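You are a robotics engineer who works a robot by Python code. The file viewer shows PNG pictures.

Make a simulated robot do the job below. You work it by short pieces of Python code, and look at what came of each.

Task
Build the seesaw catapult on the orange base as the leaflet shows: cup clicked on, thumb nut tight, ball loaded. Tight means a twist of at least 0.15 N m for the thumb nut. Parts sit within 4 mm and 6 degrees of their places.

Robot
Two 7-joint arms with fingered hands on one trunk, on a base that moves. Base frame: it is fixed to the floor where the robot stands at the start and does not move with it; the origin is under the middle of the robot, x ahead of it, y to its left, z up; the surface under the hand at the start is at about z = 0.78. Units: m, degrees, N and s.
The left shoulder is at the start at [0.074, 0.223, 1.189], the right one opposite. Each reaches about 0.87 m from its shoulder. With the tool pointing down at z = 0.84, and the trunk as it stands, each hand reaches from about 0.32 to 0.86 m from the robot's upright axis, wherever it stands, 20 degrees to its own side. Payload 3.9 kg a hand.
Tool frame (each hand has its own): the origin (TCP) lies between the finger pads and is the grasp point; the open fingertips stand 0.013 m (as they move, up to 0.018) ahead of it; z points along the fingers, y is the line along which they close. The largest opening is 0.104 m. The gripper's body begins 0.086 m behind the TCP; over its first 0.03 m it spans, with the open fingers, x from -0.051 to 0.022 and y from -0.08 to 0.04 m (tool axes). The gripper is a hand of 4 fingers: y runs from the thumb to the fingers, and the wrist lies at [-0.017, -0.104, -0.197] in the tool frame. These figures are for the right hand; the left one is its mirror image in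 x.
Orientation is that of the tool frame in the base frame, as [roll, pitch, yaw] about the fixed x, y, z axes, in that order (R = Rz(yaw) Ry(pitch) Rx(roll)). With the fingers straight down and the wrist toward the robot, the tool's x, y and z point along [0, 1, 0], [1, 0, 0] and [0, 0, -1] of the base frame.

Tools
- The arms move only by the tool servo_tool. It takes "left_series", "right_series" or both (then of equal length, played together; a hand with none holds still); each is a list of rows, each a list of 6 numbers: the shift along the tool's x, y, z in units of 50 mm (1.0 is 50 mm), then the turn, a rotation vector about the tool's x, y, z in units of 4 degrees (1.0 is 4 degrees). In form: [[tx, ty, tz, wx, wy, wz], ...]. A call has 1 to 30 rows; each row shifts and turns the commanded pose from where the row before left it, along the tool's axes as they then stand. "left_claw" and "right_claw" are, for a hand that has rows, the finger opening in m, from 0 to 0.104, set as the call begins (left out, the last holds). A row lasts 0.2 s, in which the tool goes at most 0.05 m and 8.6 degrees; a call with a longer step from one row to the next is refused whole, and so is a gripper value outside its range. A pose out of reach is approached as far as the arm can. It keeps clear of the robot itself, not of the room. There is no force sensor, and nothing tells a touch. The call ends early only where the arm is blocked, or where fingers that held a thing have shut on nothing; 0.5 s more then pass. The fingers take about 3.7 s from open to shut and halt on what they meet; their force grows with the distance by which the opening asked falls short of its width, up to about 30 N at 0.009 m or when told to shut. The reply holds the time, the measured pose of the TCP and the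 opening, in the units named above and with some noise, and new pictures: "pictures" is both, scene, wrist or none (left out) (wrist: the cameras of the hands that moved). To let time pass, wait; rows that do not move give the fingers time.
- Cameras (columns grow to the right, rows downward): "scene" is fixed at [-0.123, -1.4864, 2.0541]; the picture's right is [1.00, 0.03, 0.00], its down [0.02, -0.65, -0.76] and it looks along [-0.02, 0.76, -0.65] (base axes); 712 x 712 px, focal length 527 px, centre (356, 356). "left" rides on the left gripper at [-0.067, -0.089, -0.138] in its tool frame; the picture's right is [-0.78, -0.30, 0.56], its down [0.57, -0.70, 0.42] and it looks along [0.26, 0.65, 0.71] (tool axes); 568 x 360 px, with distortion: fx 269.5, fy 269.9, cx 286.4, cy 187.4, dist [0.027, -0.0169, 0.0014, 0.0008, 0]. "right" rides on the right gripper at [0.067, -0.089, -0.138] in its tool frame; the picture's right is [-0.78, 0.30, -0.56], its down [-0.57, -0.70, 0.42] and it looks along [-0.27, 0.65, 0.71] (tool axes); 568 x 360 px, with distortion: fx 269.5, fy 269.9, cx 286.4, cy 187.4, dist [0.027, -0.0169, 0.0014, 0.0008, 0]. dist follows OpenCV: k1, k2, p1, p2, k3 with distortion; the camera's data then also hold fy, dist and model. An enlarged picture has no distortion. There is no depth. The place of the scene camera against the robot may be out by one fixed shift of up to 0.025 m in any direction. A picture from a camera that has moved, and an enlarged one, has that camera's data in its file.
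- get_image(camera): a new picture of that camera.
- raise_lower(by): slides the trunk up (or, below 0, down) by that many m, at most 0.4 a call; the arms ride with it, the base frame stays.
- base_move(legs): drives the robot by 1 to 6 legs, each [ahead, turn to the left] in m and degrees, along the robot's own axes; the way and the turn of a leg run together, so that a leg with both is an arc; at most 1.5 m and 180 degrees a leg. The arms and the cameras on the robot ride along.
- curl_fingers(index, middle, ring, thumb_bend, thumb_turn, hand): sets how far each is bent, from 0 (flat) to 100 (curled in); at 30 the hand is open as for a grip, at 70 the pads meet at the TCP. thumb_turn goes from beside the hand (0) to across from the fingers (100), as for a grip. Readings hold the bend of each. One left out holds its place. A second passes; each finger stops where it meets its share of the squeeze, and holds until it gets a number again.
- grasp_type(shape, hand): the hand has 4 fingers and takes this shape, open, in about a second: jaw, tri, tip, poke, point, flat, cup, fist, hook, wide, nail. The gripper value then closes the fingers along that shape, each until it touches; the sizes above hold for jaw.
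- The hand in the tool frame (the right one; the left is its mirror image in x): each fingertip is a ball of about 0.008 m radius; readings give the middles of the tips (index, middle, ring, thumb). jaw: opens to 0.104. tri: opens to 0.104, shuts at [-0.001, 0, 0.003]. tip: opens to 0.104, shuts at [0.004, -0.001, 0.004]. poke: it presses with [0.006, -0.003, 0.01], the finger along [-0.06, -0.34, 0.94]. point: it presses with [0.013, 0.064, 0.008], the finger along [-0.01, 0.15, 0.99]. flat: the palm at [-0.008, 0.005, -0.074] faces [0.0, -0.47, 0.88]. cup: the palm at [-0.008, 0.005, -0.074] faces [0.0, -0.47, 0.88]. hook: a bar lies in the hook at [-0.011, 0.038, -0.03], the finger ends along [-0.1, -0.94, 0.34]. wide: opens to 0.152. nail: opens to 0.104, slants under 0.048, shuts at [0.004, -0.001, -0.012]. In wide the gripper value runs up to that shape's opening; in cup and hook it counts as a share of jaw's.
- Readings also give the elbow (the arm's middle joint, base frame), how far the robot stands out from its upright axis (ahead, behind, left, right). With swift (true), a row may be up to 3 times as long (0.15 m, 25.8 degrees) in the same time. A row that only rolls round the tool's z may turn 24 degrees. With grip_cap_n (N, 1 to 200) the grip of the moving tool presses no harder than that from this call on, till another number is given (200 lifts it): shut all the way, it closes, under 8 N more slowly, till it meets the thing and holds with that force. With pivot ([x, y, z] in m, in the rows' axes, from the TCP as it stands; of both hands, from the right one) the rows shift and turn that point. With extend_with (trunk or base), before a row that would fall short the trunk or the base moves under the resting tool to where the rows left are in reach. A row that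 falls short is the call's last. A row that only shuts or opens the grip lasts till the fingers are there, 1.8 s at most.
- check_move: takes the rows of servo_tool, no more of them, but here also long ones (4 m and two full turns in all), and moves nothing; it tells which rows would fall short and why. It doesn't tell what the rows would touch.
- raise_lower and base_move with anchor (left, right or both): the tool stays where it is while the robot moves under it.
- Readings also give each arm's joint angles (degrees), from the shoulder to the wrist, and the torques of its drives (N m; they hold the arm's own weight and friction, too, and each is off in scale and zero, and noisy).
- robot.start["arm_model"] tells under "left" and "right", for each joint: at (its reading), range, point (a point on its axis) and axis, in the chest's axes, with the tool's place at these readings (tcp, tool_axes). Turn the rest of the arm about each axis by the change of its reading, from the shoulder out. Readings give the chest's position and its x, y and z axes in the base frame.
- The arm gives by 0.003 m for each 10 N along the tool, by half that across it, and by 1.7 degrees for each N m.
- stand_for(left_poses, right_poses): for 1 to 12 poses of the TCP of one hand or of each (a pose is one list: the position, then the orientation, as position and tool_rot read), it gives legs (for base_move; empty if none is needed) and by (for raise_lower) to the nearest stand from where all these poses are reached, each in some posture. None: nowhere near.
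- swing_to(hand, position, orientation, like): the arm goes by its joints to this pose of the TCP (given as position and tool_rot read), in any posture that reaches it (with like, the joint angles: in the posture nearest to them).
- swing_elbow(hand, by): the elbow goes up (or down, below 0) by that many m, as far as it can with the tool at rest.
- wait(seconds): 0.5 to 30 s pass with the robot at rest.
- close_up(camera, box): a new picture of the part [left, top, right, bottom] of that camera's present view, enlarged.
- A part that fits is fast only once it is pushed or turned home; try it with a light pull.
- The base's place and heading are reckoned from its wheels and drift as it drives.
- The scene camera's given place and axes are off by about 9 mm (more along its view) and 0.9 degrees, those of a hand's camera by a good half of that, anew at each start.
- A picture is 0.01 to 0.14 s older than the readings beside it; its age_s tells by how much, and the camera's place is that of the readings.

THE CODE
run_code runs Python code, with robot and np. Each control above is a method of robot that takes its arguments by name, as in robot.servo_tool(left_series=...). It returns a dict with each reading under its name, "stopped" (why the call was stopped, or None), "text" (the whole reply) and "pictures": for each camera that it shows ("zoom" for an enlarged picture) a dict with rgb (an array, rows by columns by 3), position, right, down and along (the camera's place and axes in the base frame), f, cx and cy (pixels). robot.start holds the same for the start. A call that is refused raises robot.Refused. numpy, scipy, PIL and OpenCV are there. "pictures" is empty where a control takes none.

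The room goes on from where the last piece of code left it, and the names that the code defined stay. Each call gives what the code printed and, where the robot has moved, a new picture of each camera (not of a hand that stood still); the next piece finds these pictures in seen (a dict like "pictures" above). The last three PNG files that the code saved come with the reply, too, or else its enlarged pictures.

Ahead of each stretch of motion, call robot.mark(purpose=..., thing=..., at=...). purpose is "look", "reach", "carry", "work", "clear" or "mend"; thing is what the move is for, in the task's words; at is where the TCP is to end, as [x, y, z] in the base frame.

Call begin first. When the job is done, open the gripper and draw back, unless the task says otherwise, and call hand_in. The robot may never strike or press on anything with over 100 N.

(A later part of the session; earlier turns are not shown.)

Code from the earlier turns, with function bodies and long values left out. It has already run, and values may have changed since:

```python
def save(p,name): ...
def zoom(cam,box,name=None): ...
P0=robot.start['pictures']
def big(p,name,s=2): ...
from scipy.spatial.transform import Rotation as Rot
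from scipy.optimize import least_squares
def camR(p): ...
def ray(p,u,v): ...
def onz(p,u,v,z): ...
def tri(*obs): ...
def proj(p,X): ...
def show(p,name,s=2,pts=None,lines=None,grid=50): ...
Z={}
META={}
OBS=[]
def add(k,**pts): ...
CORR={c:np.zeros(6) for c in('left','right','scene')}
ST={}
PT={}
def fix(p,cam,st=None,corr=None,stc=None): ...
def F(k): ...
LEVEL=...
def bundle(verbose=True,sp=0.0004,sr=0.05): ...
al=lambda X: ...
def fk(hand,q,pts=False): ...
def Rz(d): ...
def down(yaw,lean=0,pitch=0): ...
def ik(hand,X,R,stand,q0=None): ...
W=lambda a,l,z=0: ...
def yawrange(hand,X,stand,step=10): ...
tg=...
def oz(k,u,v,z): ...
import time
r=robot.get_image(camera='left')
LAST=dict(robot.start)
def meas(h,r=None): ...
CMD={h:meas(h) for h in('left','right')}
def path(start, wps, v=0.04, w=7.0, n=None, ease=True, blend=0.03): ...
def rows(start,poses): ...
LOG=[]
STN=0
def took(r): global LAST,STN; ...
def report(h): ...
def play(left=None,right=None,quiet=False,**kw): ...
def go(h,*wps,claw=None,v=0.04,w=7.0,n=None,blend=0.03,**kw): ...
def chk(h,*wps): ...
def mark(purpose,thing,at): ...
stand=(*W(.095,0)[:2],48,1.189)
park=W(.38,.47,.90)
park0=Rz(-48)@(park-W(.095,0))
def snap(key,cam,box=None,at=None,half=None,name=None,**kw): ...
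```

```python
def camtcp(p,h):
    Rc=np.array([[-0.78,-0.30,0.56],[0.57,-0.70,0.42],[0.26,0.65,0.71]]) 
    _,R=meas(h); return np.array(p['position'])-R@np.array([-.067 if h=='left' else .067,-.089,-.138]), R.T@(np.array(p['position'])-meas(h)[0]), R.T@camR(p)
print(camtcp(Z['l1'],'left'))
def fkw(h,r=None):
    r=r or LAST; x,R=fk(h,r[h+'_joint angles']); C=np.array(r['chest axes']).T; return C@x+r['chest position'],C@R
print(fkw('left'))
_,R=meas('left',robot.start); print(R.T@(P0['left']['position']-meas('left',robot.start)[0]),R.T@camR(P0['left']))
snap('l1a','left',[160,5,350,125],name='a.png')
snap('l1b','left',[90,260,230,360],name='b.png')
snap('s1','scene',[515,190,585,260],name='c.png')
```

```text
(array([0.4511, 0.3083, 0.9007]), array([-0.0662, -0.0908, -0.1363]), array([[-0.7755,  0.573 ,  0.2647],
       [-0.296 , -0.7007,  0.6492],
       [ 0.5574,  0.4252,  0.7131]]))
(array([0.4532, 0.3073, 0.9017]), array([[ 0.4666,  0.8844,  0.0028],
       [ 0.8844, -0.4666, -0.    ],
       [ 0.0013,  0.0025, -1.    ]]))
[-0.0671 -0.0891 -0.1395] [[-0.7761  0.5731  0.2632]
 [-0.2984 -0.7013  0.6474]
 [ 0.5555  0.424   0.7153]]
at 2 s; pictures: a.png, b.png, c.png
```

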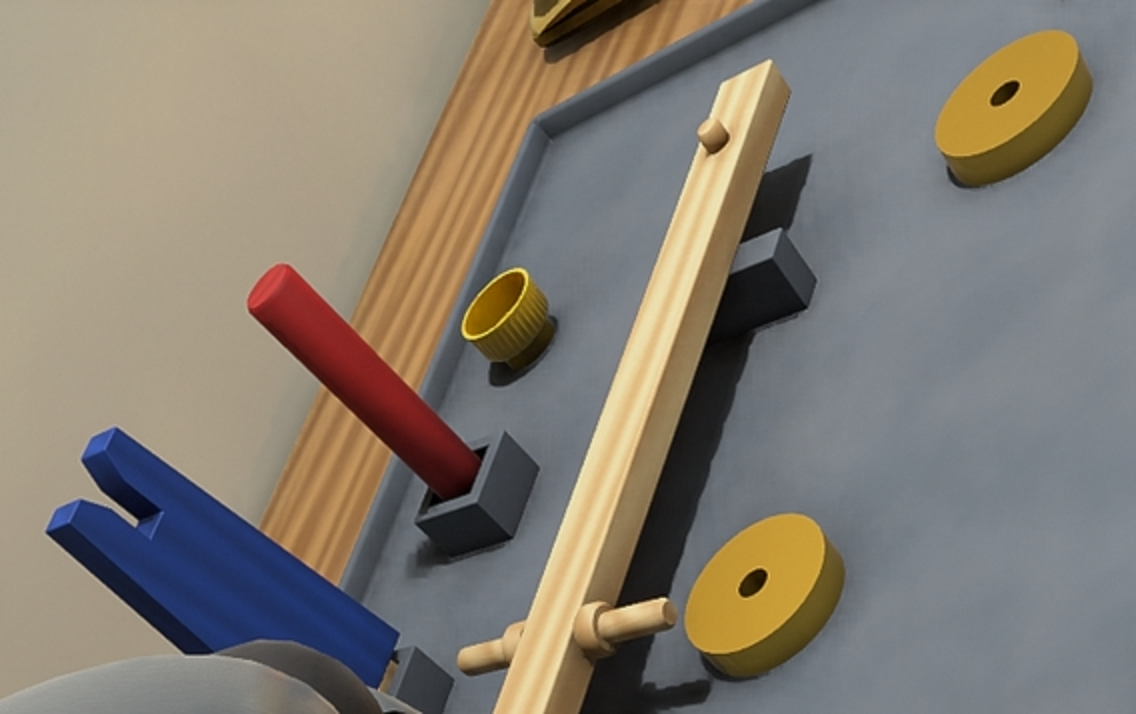

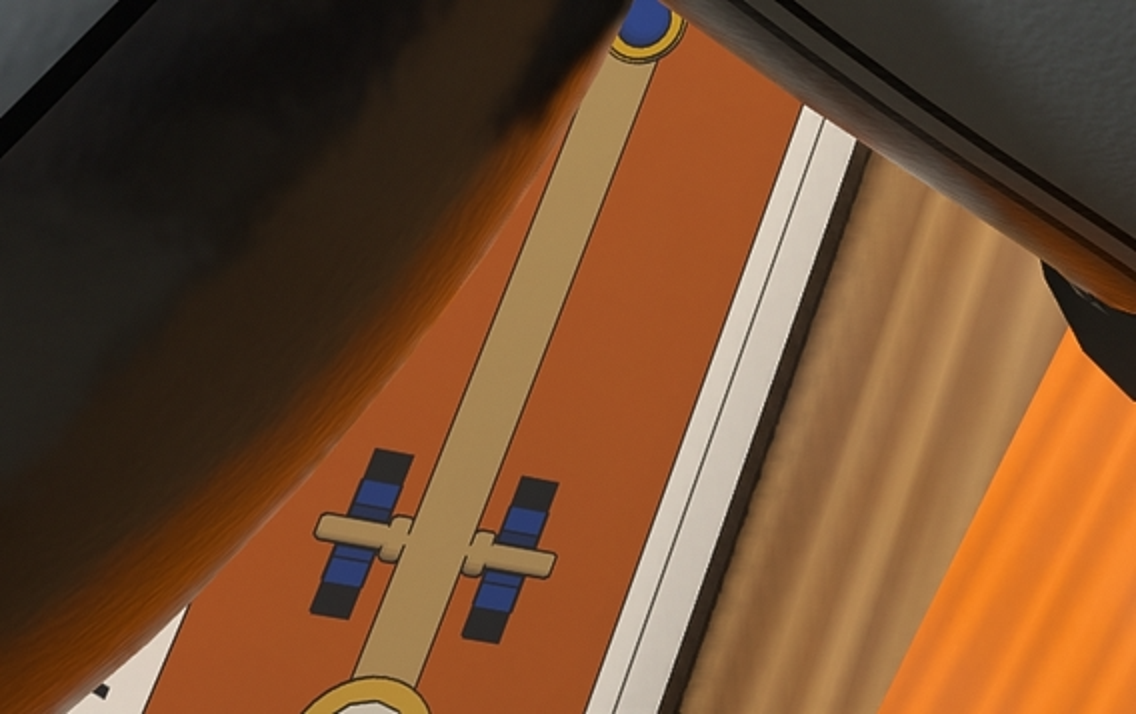

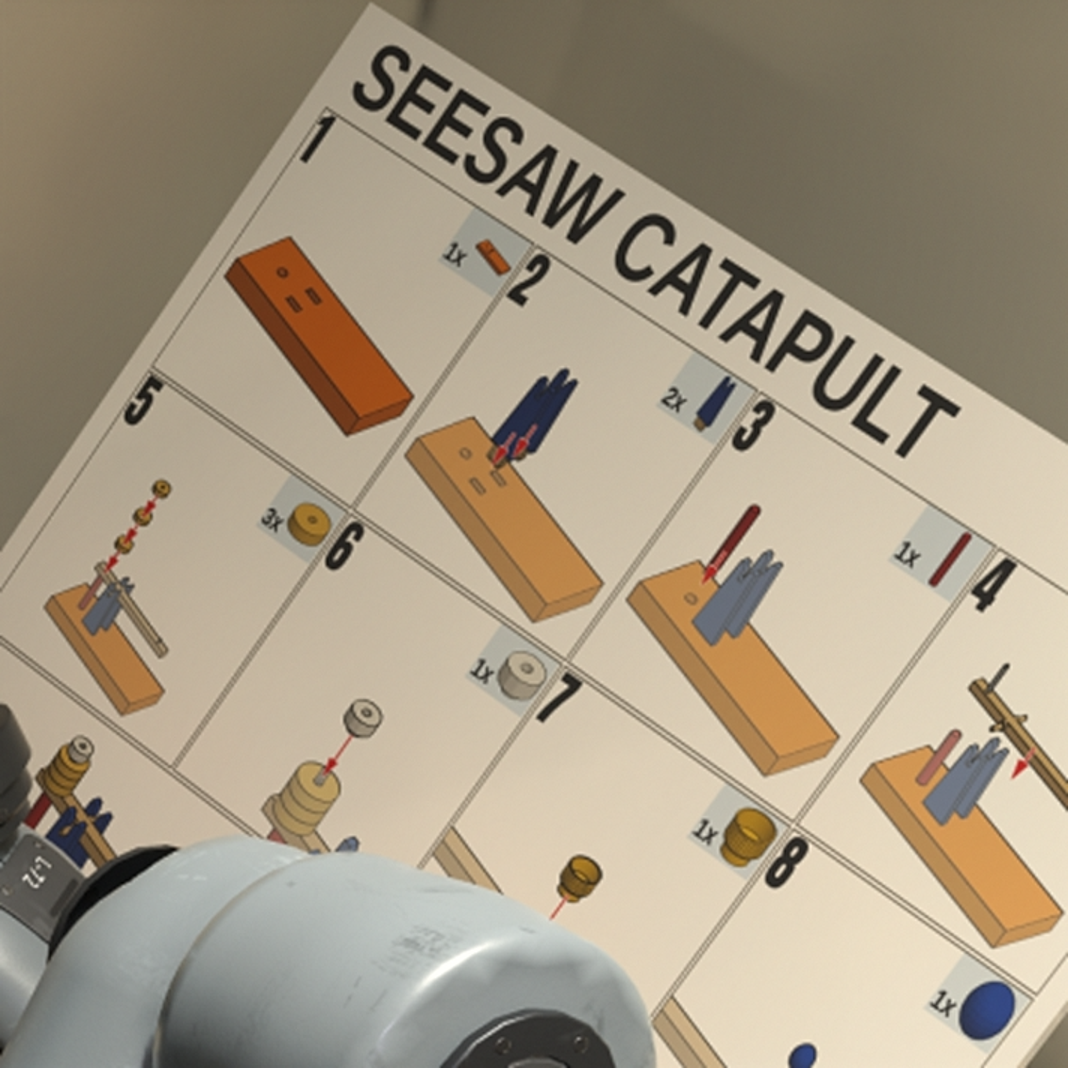

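```python
add('l1a',U2pp=(46,531),U2mp=(70,528),U2mm=(116,427),U2pm=(92,436),U2bmm=(401,634),post=(269,290),cup=(494,305),peg=(708,132),Alp=(722,83),Alm=(771,59),dC=(1004,93),dB=(752,583),H3tpp=(415,521),H3tmp=(476,502),H3tmm=(505,431),H3bmm=(540,467),H3bmp=(512,539),B2tmm=(781,228),B2tmp=(773,258),B2bmp=(808,309),axm=(669,612))
bundle(False); print(ST); print(PT['Opm'],PT['dB'],PT['U2mm'])
mark('reach','blue upright',W(.58,.14,1.025))
r=robot.base_move(legs=[[0.100,48]]); took(r); print(r['text'])
for h in CMD: CMD[h]=meas(h)
```

```text
left mm [-4.7539  1.4755 -0.6077] deg [-0.4266  0.1453  0.4507] sd [1.8 1.8 2.1] [0.15 0.15 0.17]
right mm [3.1166 0.7665 5.414 ] deg [ 0.2873 -0.3176  0.9061] sd [2.3 2.1 2.4] [0.18 0.16 0.18]
scene mm [1.0193 8.6628 3.6452] deg [-0.1822 -0.0901  0.2832] sd [8.  5.3 8.7] [0.1  0.19 0.18]
l1a rms 1.4 max 3.2 U2mp
{('left', 0): array([-0.0001,  0.0002,  0.0001, -0.0006,  0.0002, -0.0003]), ('right', 0): array([ 0.0001,  0.    ,  0.0001,  0.0001, -0.0001,  0.0002]), ('left', 1): array([-0.    , -0.0002, -0.0001,  0.0005, -0.0001,  0.0005])}
[0.5563 0.3318 0.8094] [0.6826 0.1577 0.794 ] [0.8008 0.213  0.9039]
time: 4.5
left_position: [0.1613, 0.5823, 0.9017]
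left_tool_rot: [179.9, -0.1, 110.5]
left_opening: 0.1039
left_shape: jaw
left_bend: [30.0, 30.0, 30.0, 30.0, 98.0]
left_fingertips: [[-0.0122, 0.0591, 0.0033], [0.0113, 0.0602, 0.0041], [0.0343, 0.0601, -0.0002], [-0.0001, -0.0598, 0.0003]]
left_joint angles: [-11.1, 38.9, 7.1, 134.0, 49.8, -80.1, -5.9]
left_joint torques: [6.3, 7.09, 5.19, 6.18, -0.69, 0.79, 0.02]
left_elbow: [-0.1896, 0.3462, 0.9625]
right_position: [0.4719, 0.3614, 1.0251]
right_tool_rot: [180.0, 0.0, 138.3]
right_opening: 0.1038
right_shape: jaw
right_bend: [30.0, 30.0, 30.0, 30.0, 98.0]
right_fingertips: [[0.0117, 0.0587, 0.0028], [-0.0106, 0.06, 0.0037], [-0.0351, 0.0593, -0.0001], [-0.0001, -0.0596, 0.0005]]
right_joint angles: [24.4, -6.1, -25.1, 124.4, -15.4, -115.0, 23.5]
right_joint torques: [11.07, -3.32, -0.05, 4.87, -0.47, 0.92, -0.02]
right_elbow: [0.3557, 0.085, 0.9388]
trunk travel left (down, up): [-0.641, 0.299]
robot x, y, heading: [0.0891, 0.0397, 48.3]
stands out: [0.574, 0.235, 0.484, 0.29]
chest position: [0.0885, 0.0401, 1.1883]
chest axes: [[0.6668, 0.7453, -0.0003], [-0.7453, 0.6668, 0.0002], [0.0003, 0.0001, 1.0]]
at 5 s; pictures: scene, right, left
```

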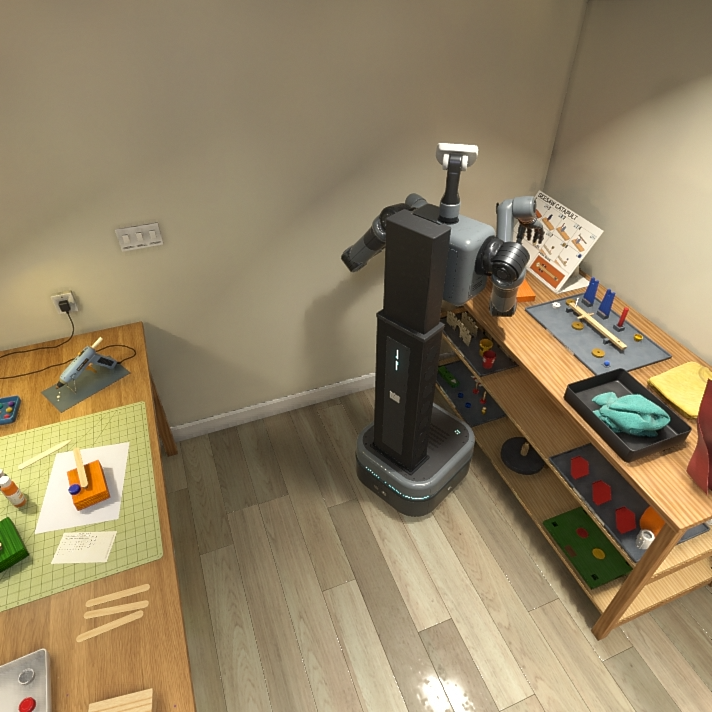

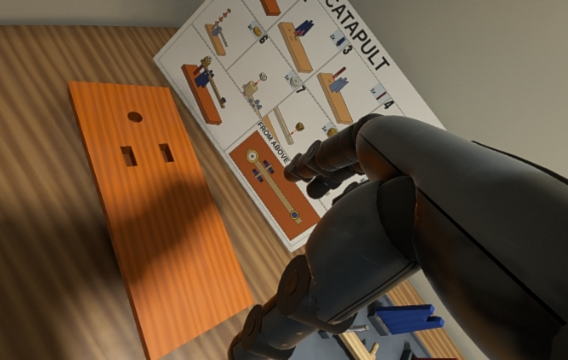

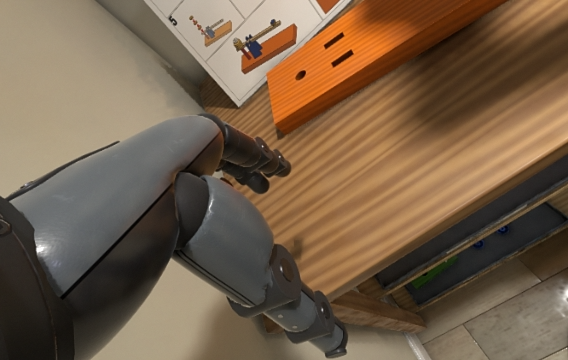

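```python
snap('r2a','right',[50,75,210,180],name='a.png')
snap('l2a','left',[245,20,385,140],name='b.png')
snap('r2b','right',[130,250,460,360],name='c.png')
```

```text
at 5 s; pictures: a.png, b.png, c.png
```

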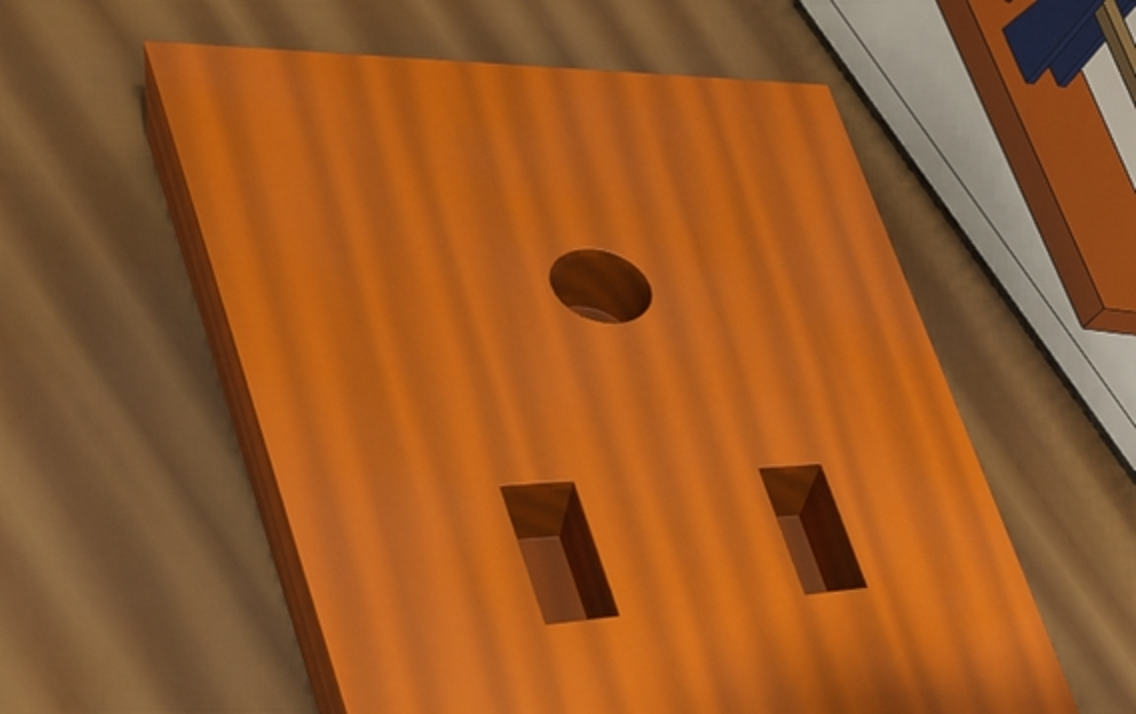

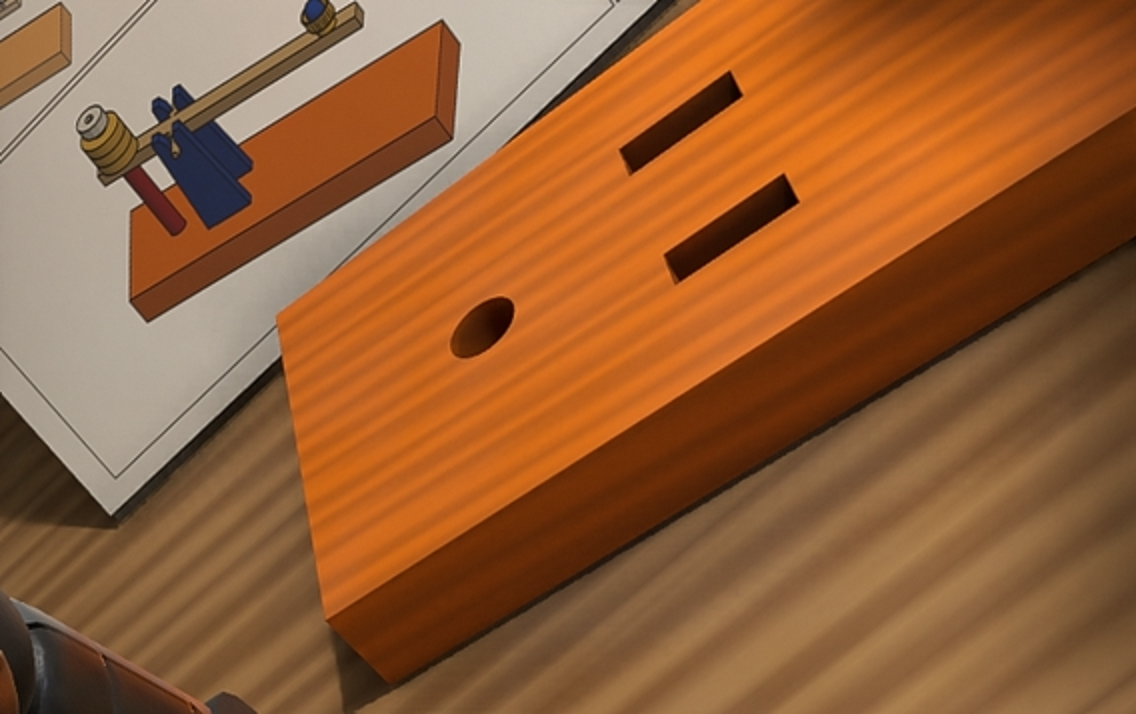

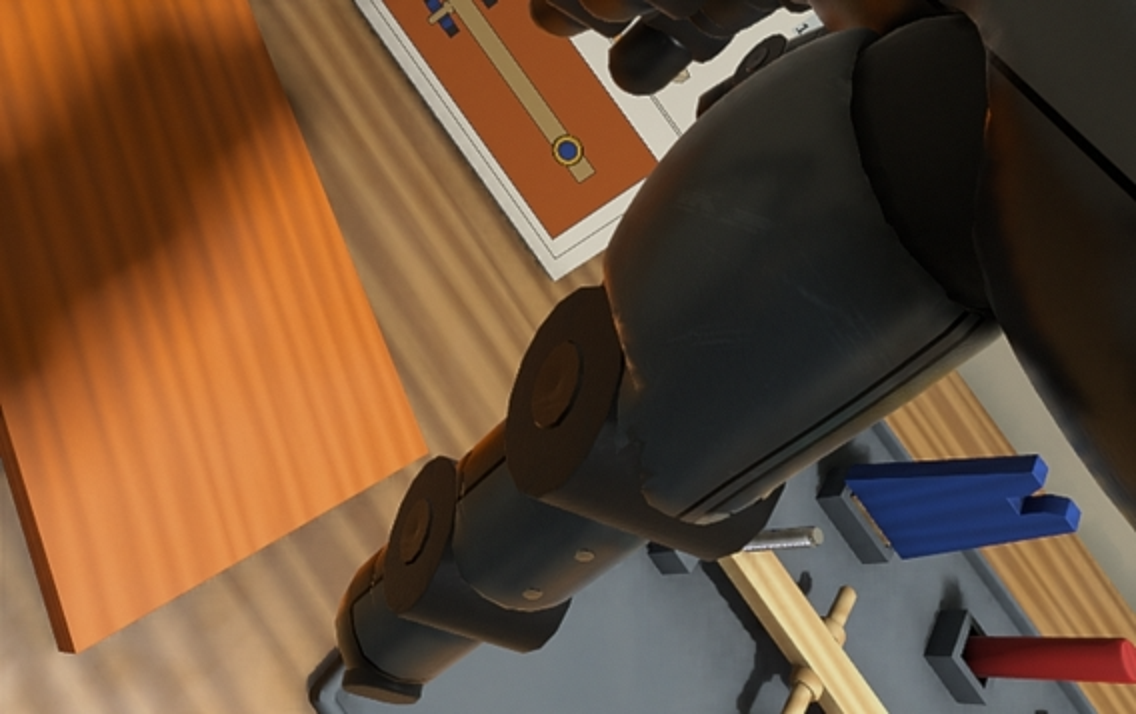

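```python
snap('r2c','right',[200,60,360,170],name='a.png')
snap('r2d','right',[330,285,460,360],name='b.png')
snap('s2','scene',[540,265,620,345],name='c.png')
```

```text
at 5 s; pictures: a.png, b.png, c.png
```

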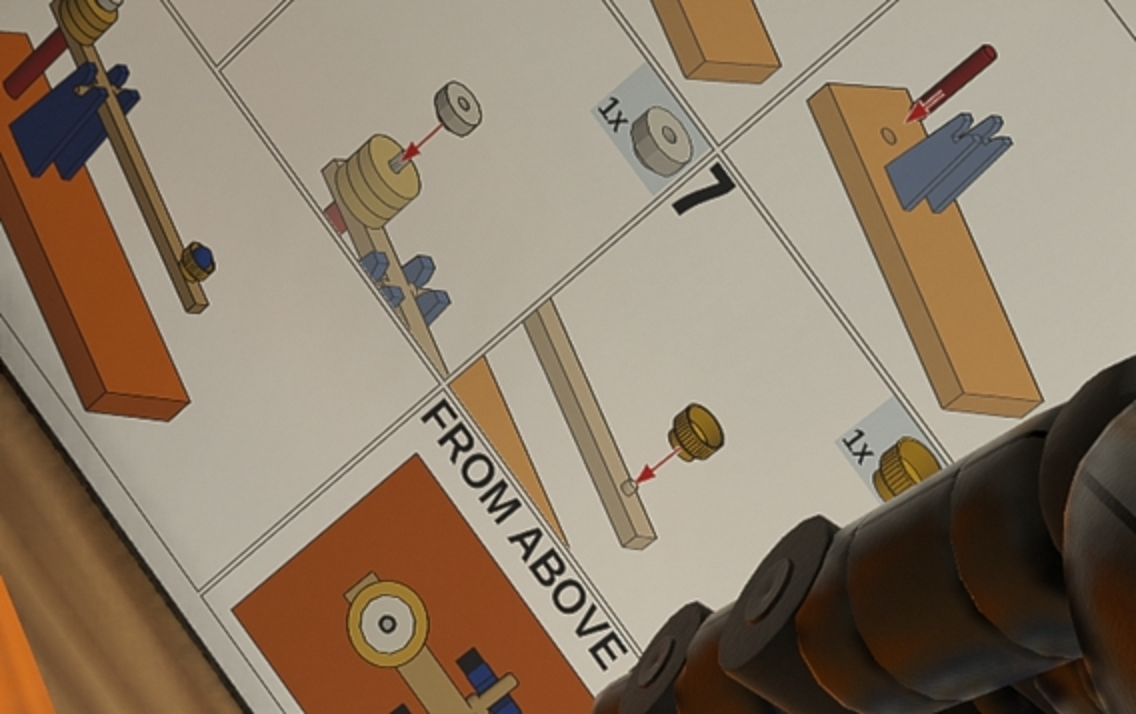

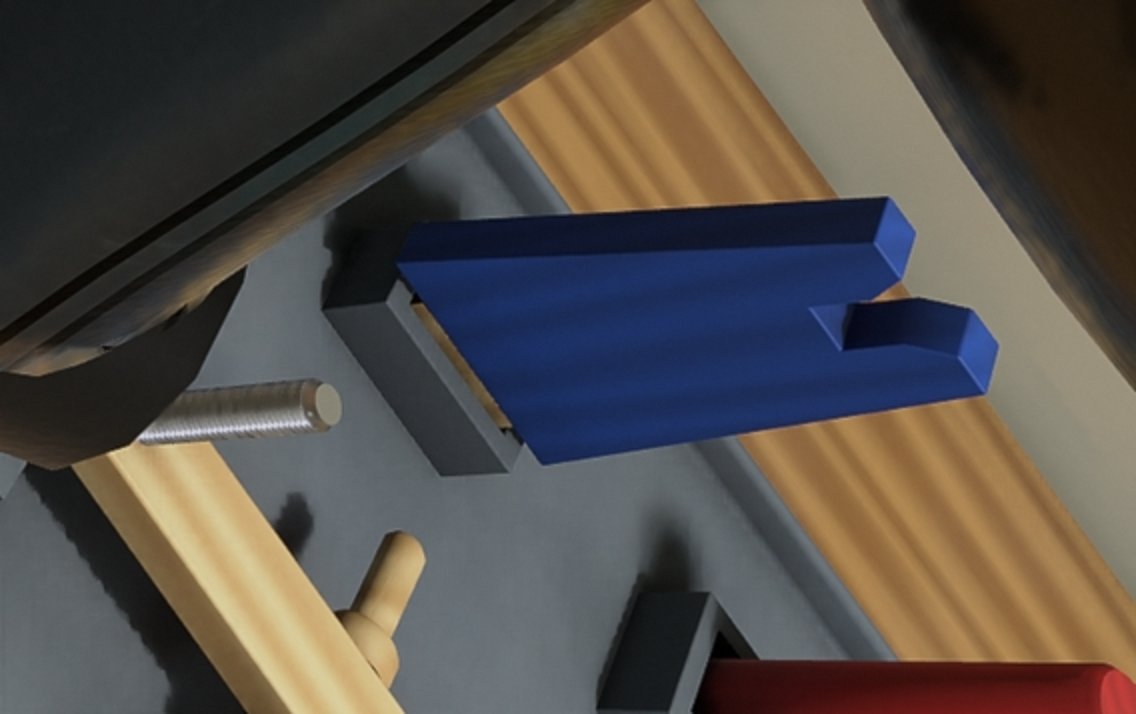

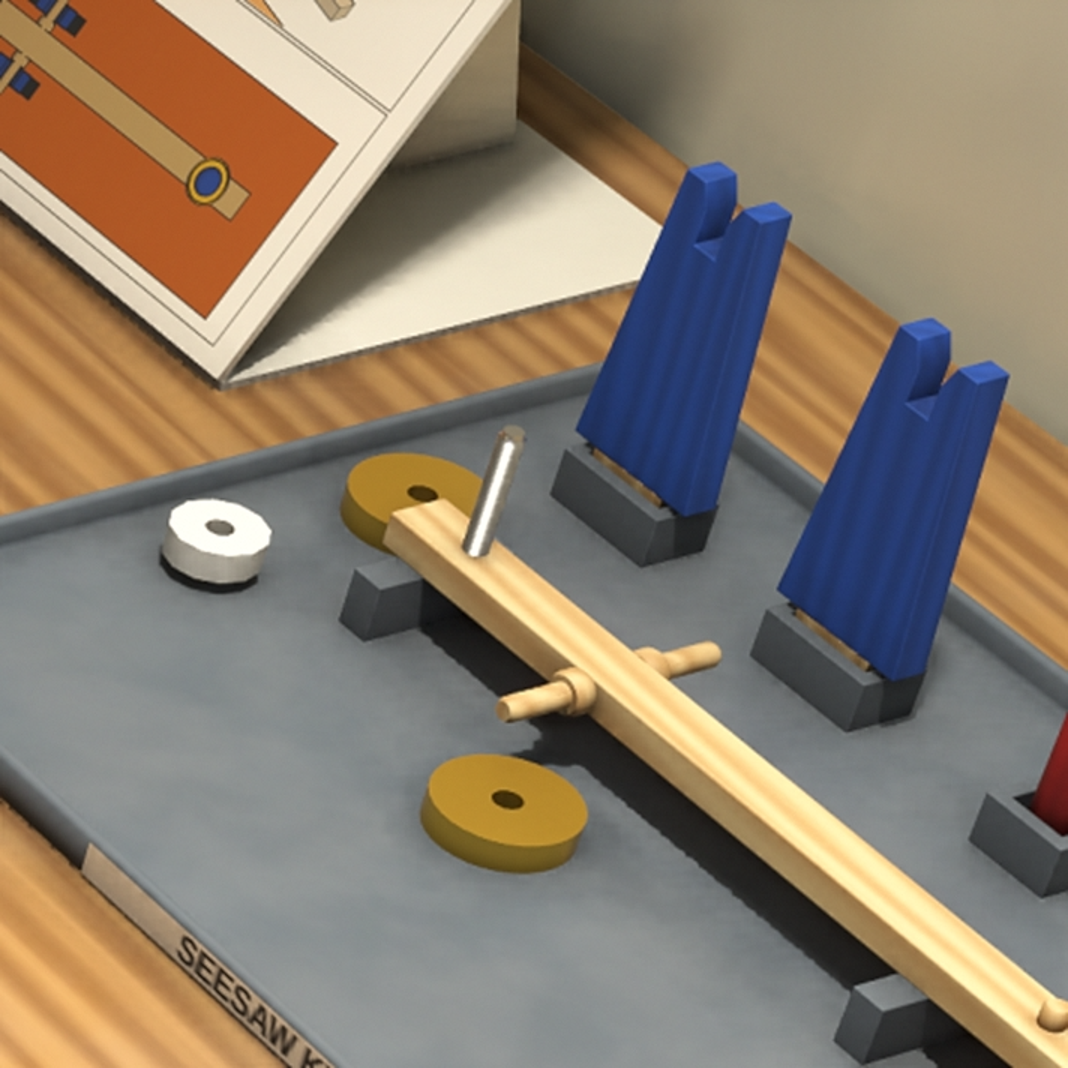

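```python
G=np.zeros(3)
def fix(p,cam,st=None,corr=None,stc=None,g=None):
    c=(CORR[cam] if corr is None else corr)
    if stc is None: stc=ST.get((cam,st),np.zeros(6))
    c=c+stc
    R=camR(p); U,_,Vt=np.linalg.svd(R); R=U@Vt; pos=np.array(p['position'],float)
    if cam!='scene' and st is not None and st<=1:
        g=G if g is None else g; Q=Rz(np.degrees(g[2])); R=Q@R; pos=Q@pos+[g[0],g[1],0]
    q=dict(p); q['position']=pos+R@c[:3]; R=R@Rot.from_rotvec(c[3:]).as_matrix()
    q['right'],q['down'],q['along']=R.T; return q
def sk(k): return ('scene',0) if META[k][0]=='scene' else META[k][:2]
def bundle(verbose=True,sp=0.0004,sr=0.05):
    global G,SD
    names=sorted({o[0] for o in OBS}); lev=[n for g in LEVEL for n in g]
    names=[n for n in names if len({sk(o[1]) for o in OBS if o[0]==n})>1 or n in lev]
    obs=[o for o in OBS if o[0] in names]
    for n in names:
        if n not in PT:
            oo=[(F(o[1]),o[2],o[3]) for o in obs if o[0]==n]
            PT[n]=tri(*oo)[0] if len({sk(o[1]) for o in obs if o[0]==n})>1 else onz(*oo[0],0.81)
    sts=sorted({META[o[1]][:2] for o in obs if META[o[1]][0]!='scene'}); cams=['left','right','scene']
    keys=sorted({o[1] for o in obs}); idx={k:[names.index(o[0]) for o in obs if o[1]==k] for k in keys}; uv={k:np.array([o[2:] for o in obs if o[1]==k]) for k in keys}
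    LI=[[names.index(n) for n in g if n in names] for g in LEVEL]
    def un(x):
        return {c:x[6*i:6*i+6] for i,c in enumerate(cams)},x[18:21],{s:x[21+6*i:27+6*i] for i,s in enumerate(sts)},x[21+6*len(sts):].reshape(-1,3)
    cache={}
    def res(x,det=False):
        C,g,S,X=un(x); r=[]; D={}
        for k in keys:
            cam,st,s=META[k]; stc=S.get((cam,st),np.zeros(6)); hk=(k,C[cam].tobytes(),stc.tobytes(),g.tobytes())
            if hk not in cache: cache[hk]=fix(Z[k],cam,st,corr=C[cam],stc=stc,g=g)
            e=(proj(cache[hk],X[idx[k]])-uv[k]); D[k]=e*s; r.append(e.ravel()/0.6)
        if det: return D
        for c in cams:
            r.append(C[c][:3]/(0.02 if c=='scene' else 0.004)); r.append(C[c][3:]/np.radians(1 if c=='scene' else 0.5))
        r.append(g/[.005,.005,.02])
        for s in sts: r.append(S[s][:3]/sp); r.append(S[s][3:]/np.radians(sr))
        for li in LI:
            z=X[li,2]; r.append((z-z.mean())/0.0002)
        return np.concatenate(r)
    x0=np.concatenate([CORR[c] for c in cams]+[G]+[ST.get(s,np.zeros(6)) for s in sts]+[PT[n] for n in names])
    sol=least_squares(res,x0,x_scale=0.001,loss='soft_l1',f_scale=2.5,max_nfev=12)
    C,G,S,X=un(sol.x); CORR.update(C); ST.update(S); PT.update(dict(zip(names,X)))
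    D=res(sol.x,True); sd=np.sqrt(np.diag(np.linalg.pinv(sol.jac.T@sol.jac)))
    for i,c in enumerate(cams): print(c,'mm',np.round(C[c][:3]*1000,1),'deg',np.round(np.degrees(C[c][3:]),2),'sd',np.round(sd[6*i:6*i+3]*1000,1),np.round(np.degrees(sd[6*i+3:6*i+6]),2))
    print('G',G[:2]*1000,np.degrees(G[2]),'cost',round(sol.cost,1),len(sol.fun)-len(sol.x))
    for k in keys:
        e=np.linalg.norm(D[k],axis=1)
        if verbose or e.max()>3.5: print(k,'rms %.1f max %.1f'%(np.sqrt((e**2).mean()),e.max()),names[idx[k][e.argmax()]])
    if verbose:
        for s in sts: print(s,np.round(S[s][:3]*1000,2),np.round(np.degrees(S[s][3:]),2))
    return names
add('r2a',Omp=(145,41),Opp=(827,85),hole=(601,286),S1mp=(499,486),S1pp=(574,482),S1pm=(619,616),S1mm=(547,625),S2mp=(758,467),S2pp=(821,464),S2pm=(867,587),S2mm=(806,594))
add('l2a',Omp=(326,620),Opp=(277,316),hole=(482,327),S1mp=(677,285),S1pp=(664,255),S1pm=(783,173),S1mm=(799,201),S2mp=(631,175),S2pp=(619,149),S2pm=(730,70),S2mm=(743,94))
add('r2b',Opm=(429,453),Omm=(76,653))
add('r2d',U2pp=(889,196),U2mp=(874,243),U2mm=(986,396),U2pm=(999,346),U2bmp=(396,263),U2bmm=(543,465),H2bmp=(322,309),H2bmm=(441,475),stud=(328,403))
add('s2',stud=(513,433),nut=(220,527),dA=(423,493),Asm=(392,513),Asp=(440,499),axm=(503,710),U1bmp=(576,429),U1bmm=(683,517),H1bmp=(551,493),H1bmm=(643,566),B1tmp=(355,569),B1tmm=(381,591),B1bmm=(363,641))
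for n in bundle(): print(n,PT[n])
```

```text
left mm [-6.5  2.5  0.3] deg [-0.47  0.11  0.42] sd [2.1 1.9 2.5] [0.16 0.15 0.19]
right mm [ 2.  -1.2  5.9] deg [ 0.38 -0.38  0.73] sd [2.5 2.4 2.8] [0.17 0.14 0.19]
scene mm [1.1 8.7 4.1] deg [-0.17 -0.09  0.32] sd [9.8 4.4 8. ] [0.06 0.21 0.19]
G [-0.7669 -1.2848] -0.08855644525628854 cost 121.1 244
l1a rms 1.6 max 4.4 U2mp
l2a rms 0.9 max 1.3 S1pm
l_2 rms 1.3 max 2.4 post
l_3 rms 0.6 max 0.7 dA
l_4 rms 0.7 max 1.1 Omm
l_up rms 1.3 max 2.8 U2bmp
r2a rms 1.2 max 1.9 S2mp
r2b rms 1.2 max 1.8 Omm
r2d rms 1.0 max 1.8 stud
r_2 rms 1.3 max 1.8 post
r_3 rms 0.6 max 0.8 Alp
r_up rms 1.4 max 3.2 H1bmp
s2 rms 1.1 max 3.0 Asp
s_2 rms 0.7 max 0.9 B2tmm
s_b rms 0.5 max 0.8 Opp
s_h rms 0.7 max 1.2 S1pp
s_up rms 0.9 max 2.0 U2bmm
('left', 0) [0.18 0.03 0.15] [-0.03  0.02 -0.02]
('left', 1) [ 0.29 -0.06 -0.16] [0.02 0.01 0.03]
('left', 2) [-1.74  0.47  0.39] [-0.03 -0.05 -0.03]
('right', 0) [ 0.18  0.15 -0.03] [-0.02 -0.01  0.05]
('right', 2) [-0.5  -1.23  0.31] [ 0.1  -0.06 -0.2 ]
Alm [ 0.7921 -0.0022  0.8152]
Alp [0.8094 0.0055 0.8154]
Asm [0.6745 0.2707 0.8153]
Asp [0.692  0.2784 0.8153]
B1bmm [0.6681 0.248  0.7845]
B1tmm [0.6684 0.2479 0.8031]
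B1tmp [0.6634 0.2584 0.8033]
B2bmp [0.7482 0.0614 0.7844]
B2tmm [0.7528 0.0506 0.8032]
B2tmp [0.7478 0.0615 0.8032]
H1bmm [0.763  0.2886 0.7844]
H1bmp [0.7464 0.3269 0.7844]
H2bmm [0.7981 0.206  0.7845]
H2bmp [0.7817 0.2439 0.7845]
H3bmm [0.8288 0.1277 0.7845]
H3bmp [0.8172 0.1549 0.7845]
H3tmm [0.8289 0.1276 0.8009]
H3tmp [0.8167 0.1547 0.8017]
H3tpp [0.843  0.1664 0.8019]
Omm [0.4278 0.3127 0.8095]
Omp [0.3746 0.6677 0.8096]
Opm [0.5563 0.3318 0.8096]
Opp [0.5025 0.6867 0.8096]
S1mm [0.4289 0.5395 0.8095]
S1mp [0.4241 0.5698 0.8096]
S1pm [0.4414 0.5415 0.8095]
S1pp [0.4367 0.5717 0.8095]
S2mm [0.4763 0.5466 0.8096]
S2mp [0.4715 0.5768 0.8096]
S2pm [0.4886 0.5485 0.8096]
S2pp [0.4841 0.5788 0.8096]
U1bmm [0.7698 0.2876 0.8037]
U1bmp [0.7506 0.3328 0.8043]
U1mm [0.7654 0.2952 0.9038]
U1mp [0.7537 0.3243 0.904 ]
U1pm [0.7769 0.3001 0.9034]
U1pp [0.7649 0.3289 0.9035]
U2bmm [0.8046 0.2046 0.8045]
U2bmp [0.786  0.2498 0.8038]
U2mm [0.8006 0.2126 0.9038]
U2mp [0.7891 0.2416 0.9033]
U2pm [0.8117 0.217  0.9038]
U2pp [0.7997 0.2462 0.9034]
axm [0.6833 0.1791 0.81  ]
ball [ 0.7208 -0.0654  0.7936]
cup [0.8822 0.0805 0.8032]
dA [0.7008 0.3121 0.7939]
dB [0.6827 0.1576 0.7939]
dC [ 0.7102 -0.0044  0.7939]
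hole [0.4471 0.6203 0.8096]
nut [0.6312 0.2855 0.799 ]
peg [0.7879 0.0312 0.8216]
post [0.8359 0.147  0.8813]
stud [0.6936 0.2511 0.8583]
at 5 s; pictures: none, as the robot has not moved
```

```python
RD_={0:robot.start}; 
for s,r,_ in LOG: RD_[s]=r
for k,h in [('l_up','left'),('l1a','left'),('l2a','left'),('r_up','right'),('r2a','right')]:
    r=RD_[META[k][1]]; p,R=meas(h,r); pf,Rf=fkw(h,r); z=Z[k]
    x,y,hd=r['robot x, y, heading']
    print(k,'cam in reading',R.T@(z['position']-p)*1000,'cam in fk',Rf.T@(z['position']-pf)*1000,' cam in chest',np.array(r['chest axes'])@(z['position']-r['chest position']),'read in chest',np.array(r['chest axes'])@(p-r['chest position']))
    print('    ',Rot.from_matrix(R.T@camR(z)).as_euler('xyz',degrees=True),Rot.from_matrix(Rf.T@camR(z)).as_euler('xyz',degrees=True))
```

```text
l_up cam in reading [ -67.0569  -89.0567 -139.4729] cam in fk [ -66.9256  -90.1726 -137.7588]  cam in chest [0.4053 0.3197 0.0186] read in chest [ 0.4946  0.387  -0.1206]
     [  30.6539  -33.748  -158.972 ] [  30.7389  -33.8542 -159.0609]
l1a cam in reading [ -66.1781  -90.8051 -136.3157] cam in fk [ -67.2477  -90.9413 -137.2226]  cam in chest [ 0.3401  0.2899 -0.1501] read in chest [ 0.4514  0.3063 -0.2863]
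     [  30.8057  -33.8815 -159.1093] [  30.6356  -33.8555 -159.0308]
l2a cam in reading [ -67.7109  -90.7177 -136.8769] cam in fk [ -67.5343  -90.3073 -137.3286]  cam in chest [ 0.3406  0.2893 -0.15  ] read in chest [ 0.4527  0.3072 -0.2865]
     [  30.762   -33.8446 -158.9385] [  30.8093  -33.9515 -159.0258]
r_up cam in reading [  68.2     -89.9615 -136.7572] cam in fk [  67.7499  -90.0475 -137.0474]  cam in chest [ 0.4059 -0.0057 -0.0267] read in chest [ 0.4961 -0.0739 -0.1633]
     [ 30.5894  33.868  159.0056] [ 30.7984  33.8688 159.1128]
r2a cam in reading [  65.6041  -87.5147 -137.2   ] cam in fk [  67.3376  -88.5909 -137.7649]  cam in chest [ 0.4075 -0.0061 -0.0259] read in chest [ 0.4952 -0.0715 -0.1631]
     [ 30.6769  33.8591 159.2937] [ 30.6618  33.8398 159.1818]
at 5 s; pictures: none, as the robot has not moved
```

```python
NOM={'left':(np.array([-.0670,-.0893,-.1377]),Rot.from_euler('xyz',[30.7,-33.86,-159.06],degrees=True).as_matrix()),
     'right':(np.array([.0670,-.0893,-.1377]),Rot.from_euler('xyz',[30.7,33.86,159.06],degrees=True).as_matrix())}
def fuse(z,h,r):
    if 'raw' not in z: z['raw']=(np.array(z['position']),camR(z))
    cp,cR=z['raw']; t,Q=NOM[h]; R1=cR@Q.T; p2,R2=meas(h,r); p3,R3=fkw(h,r)
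    R=Rot.from_matrix([R1,R2,R3]).mean(weights=[1,1,.5]).as_matrix()
    p=(cp-R@t+p2+.5*p3)/2.5
    z['position']=p+R@t; z['right'],z['down'],z['along']=(R@Q).T; z['tool']=(p,R)
for k in Z:
    if META[k][0]!='scene': fuse(Z[k],META[k][0],RD_[META[k][1]])
def snap(key,cam,box=None,at=None,half=None,name=None,**kw):
    if at is not None:
        p=fix(robot.get_image(camera=cam)['pictures'][cam],cam); u,v=proj(p,np.array(at,float))[0]
        H,Wd=p['rgb'].shape[:2]; hw=half; hh=half*H/Wd
        u=np.clip(u,hw,Wd-hw); v=np.clip(v,hh,H-hh); box=[u-hw,v-hh,u+hw,v+hh]
    Z[key]=zoom(cam,box) if box is not None else robot.get_image(camera=cam)['pictures'][cam]
    META[key]=(cam,STN,1.5 if cam=='scene' else 2)
    if cam!='scene': fuse(Z[key],cam,LAST)
    if name: show(F(key),name,META[key][2],**kw)
    return Z[key]
def toolof(k):
    # tool pose of the station, with the station's correction but not the mount's
    h=META[k][0]; q=fix(Z[k],h,META[k][1],corr=np.zeros(6)); t,Q=NOM[h]; R=camR(q)@Q.T; return q['position']-R@t,R
def circle(c,r,n=(0,0,1),m=48):
    n=np.array(n,float); n/=np.linalg.norm(n); a=np.cross(n,[1,0,0] if abs(n[0])<.9 else [0,1,0]); a/=np.linalg.norm(a); b=np.cross(n,a)
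    return [np.array(c)+r*(a*np.cos(t)+b*np.sin(t)) for t in np.linspace(0,2*np.pi,m+1)]
def tipcircles(k):
    h=META[k][0]; p,R=toolof(k); return [circle(p+R@t,.008,p+R@t-F(k)['position']) for t in np.array(LAST[h+'_fingertips'])]
ST.clear(); bundle(True,0.0007,0.07)
snap('rt','right',[275,135,375,205]); show(F('rt'),'a.png',lines=tipcircles('rt'))
snap('lt','left',[205,135,305,205]); show(F('lt'),'b.png',lines=tipcircles('lt'))
snap('lt2','left',[280,295,380,360]); show(F('lt2'),'c.png',lines=tipcircles('lt2'))
```

```text
left mm [-5.4  1.7 -0.4] deg [-0.64  0.07  0.18] sd [2.3 2.1 2.6] [0.16 0.15 0.2 ]
right mm [ 2.4 -1.5  6.8] deg [ 0.43 -0.45  0.57] sd [2.6 2.5 2.9] [0.17 0.15 0.2 ]
scene mm [3.4 9.9 4.7] deg [-0.15 -0.13  0.28] sd [9.9 4.7 9.6] [0.06 0.22 0.19]
G [-2.2635  1.6381] -0.38013081626238876 cost 82.8 244
l1a rms 1.6 max 4.0 U2mp
l2a rms 0.7 max 1.0 S2mm
l_2 rms 1.2 max 2.3 peg
l_3 rms 0.4 max 0.5 Opm
l_4 rms 0.6 max 0.8 Omm
l_up rms 1.2 max 2.6 H3tpp
r2a rms 1.0 max 1.8 S2mp
r2b rms 0.8 max 1.1 Omm
r2d rms 0.9 max 1.6 H2bmm
r_2 rms 1.0 max 1.6 post
r_3 rms 0.5 max 0.8 Alm
r_up rms 1.3 max 2.4 H1bmp
s2 rms 1.0 max 3.0 Asp
s_2 rms 0.6 max 1.1 B2bmp
s_b rms 0.6 max 1.0 Opp
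s_h rms 0.5 max 0.8 S1mp
s_up rms 0.9 max 2.5 U2bmm
('left', 0) [-0.12 -0.06  0.15] [-0.02  0.03 -0.03]
('left', 1) [ 0.1   0.18 -0.07] [ 0.01 -0.01  0.03]
('left', 2) [-0.12 -0.07 -0.1 ] [ 0.   -0.02  0.  ]
('right', 0) [ 0.11  0.11 -0.  ] [ 0.01 -0.03  0.04]
('right', 2) [-0.04 -0.15  0.17] [-0.    0.02 -0.03]
at 5 s; pictures: a.png, b.png, c.png
```

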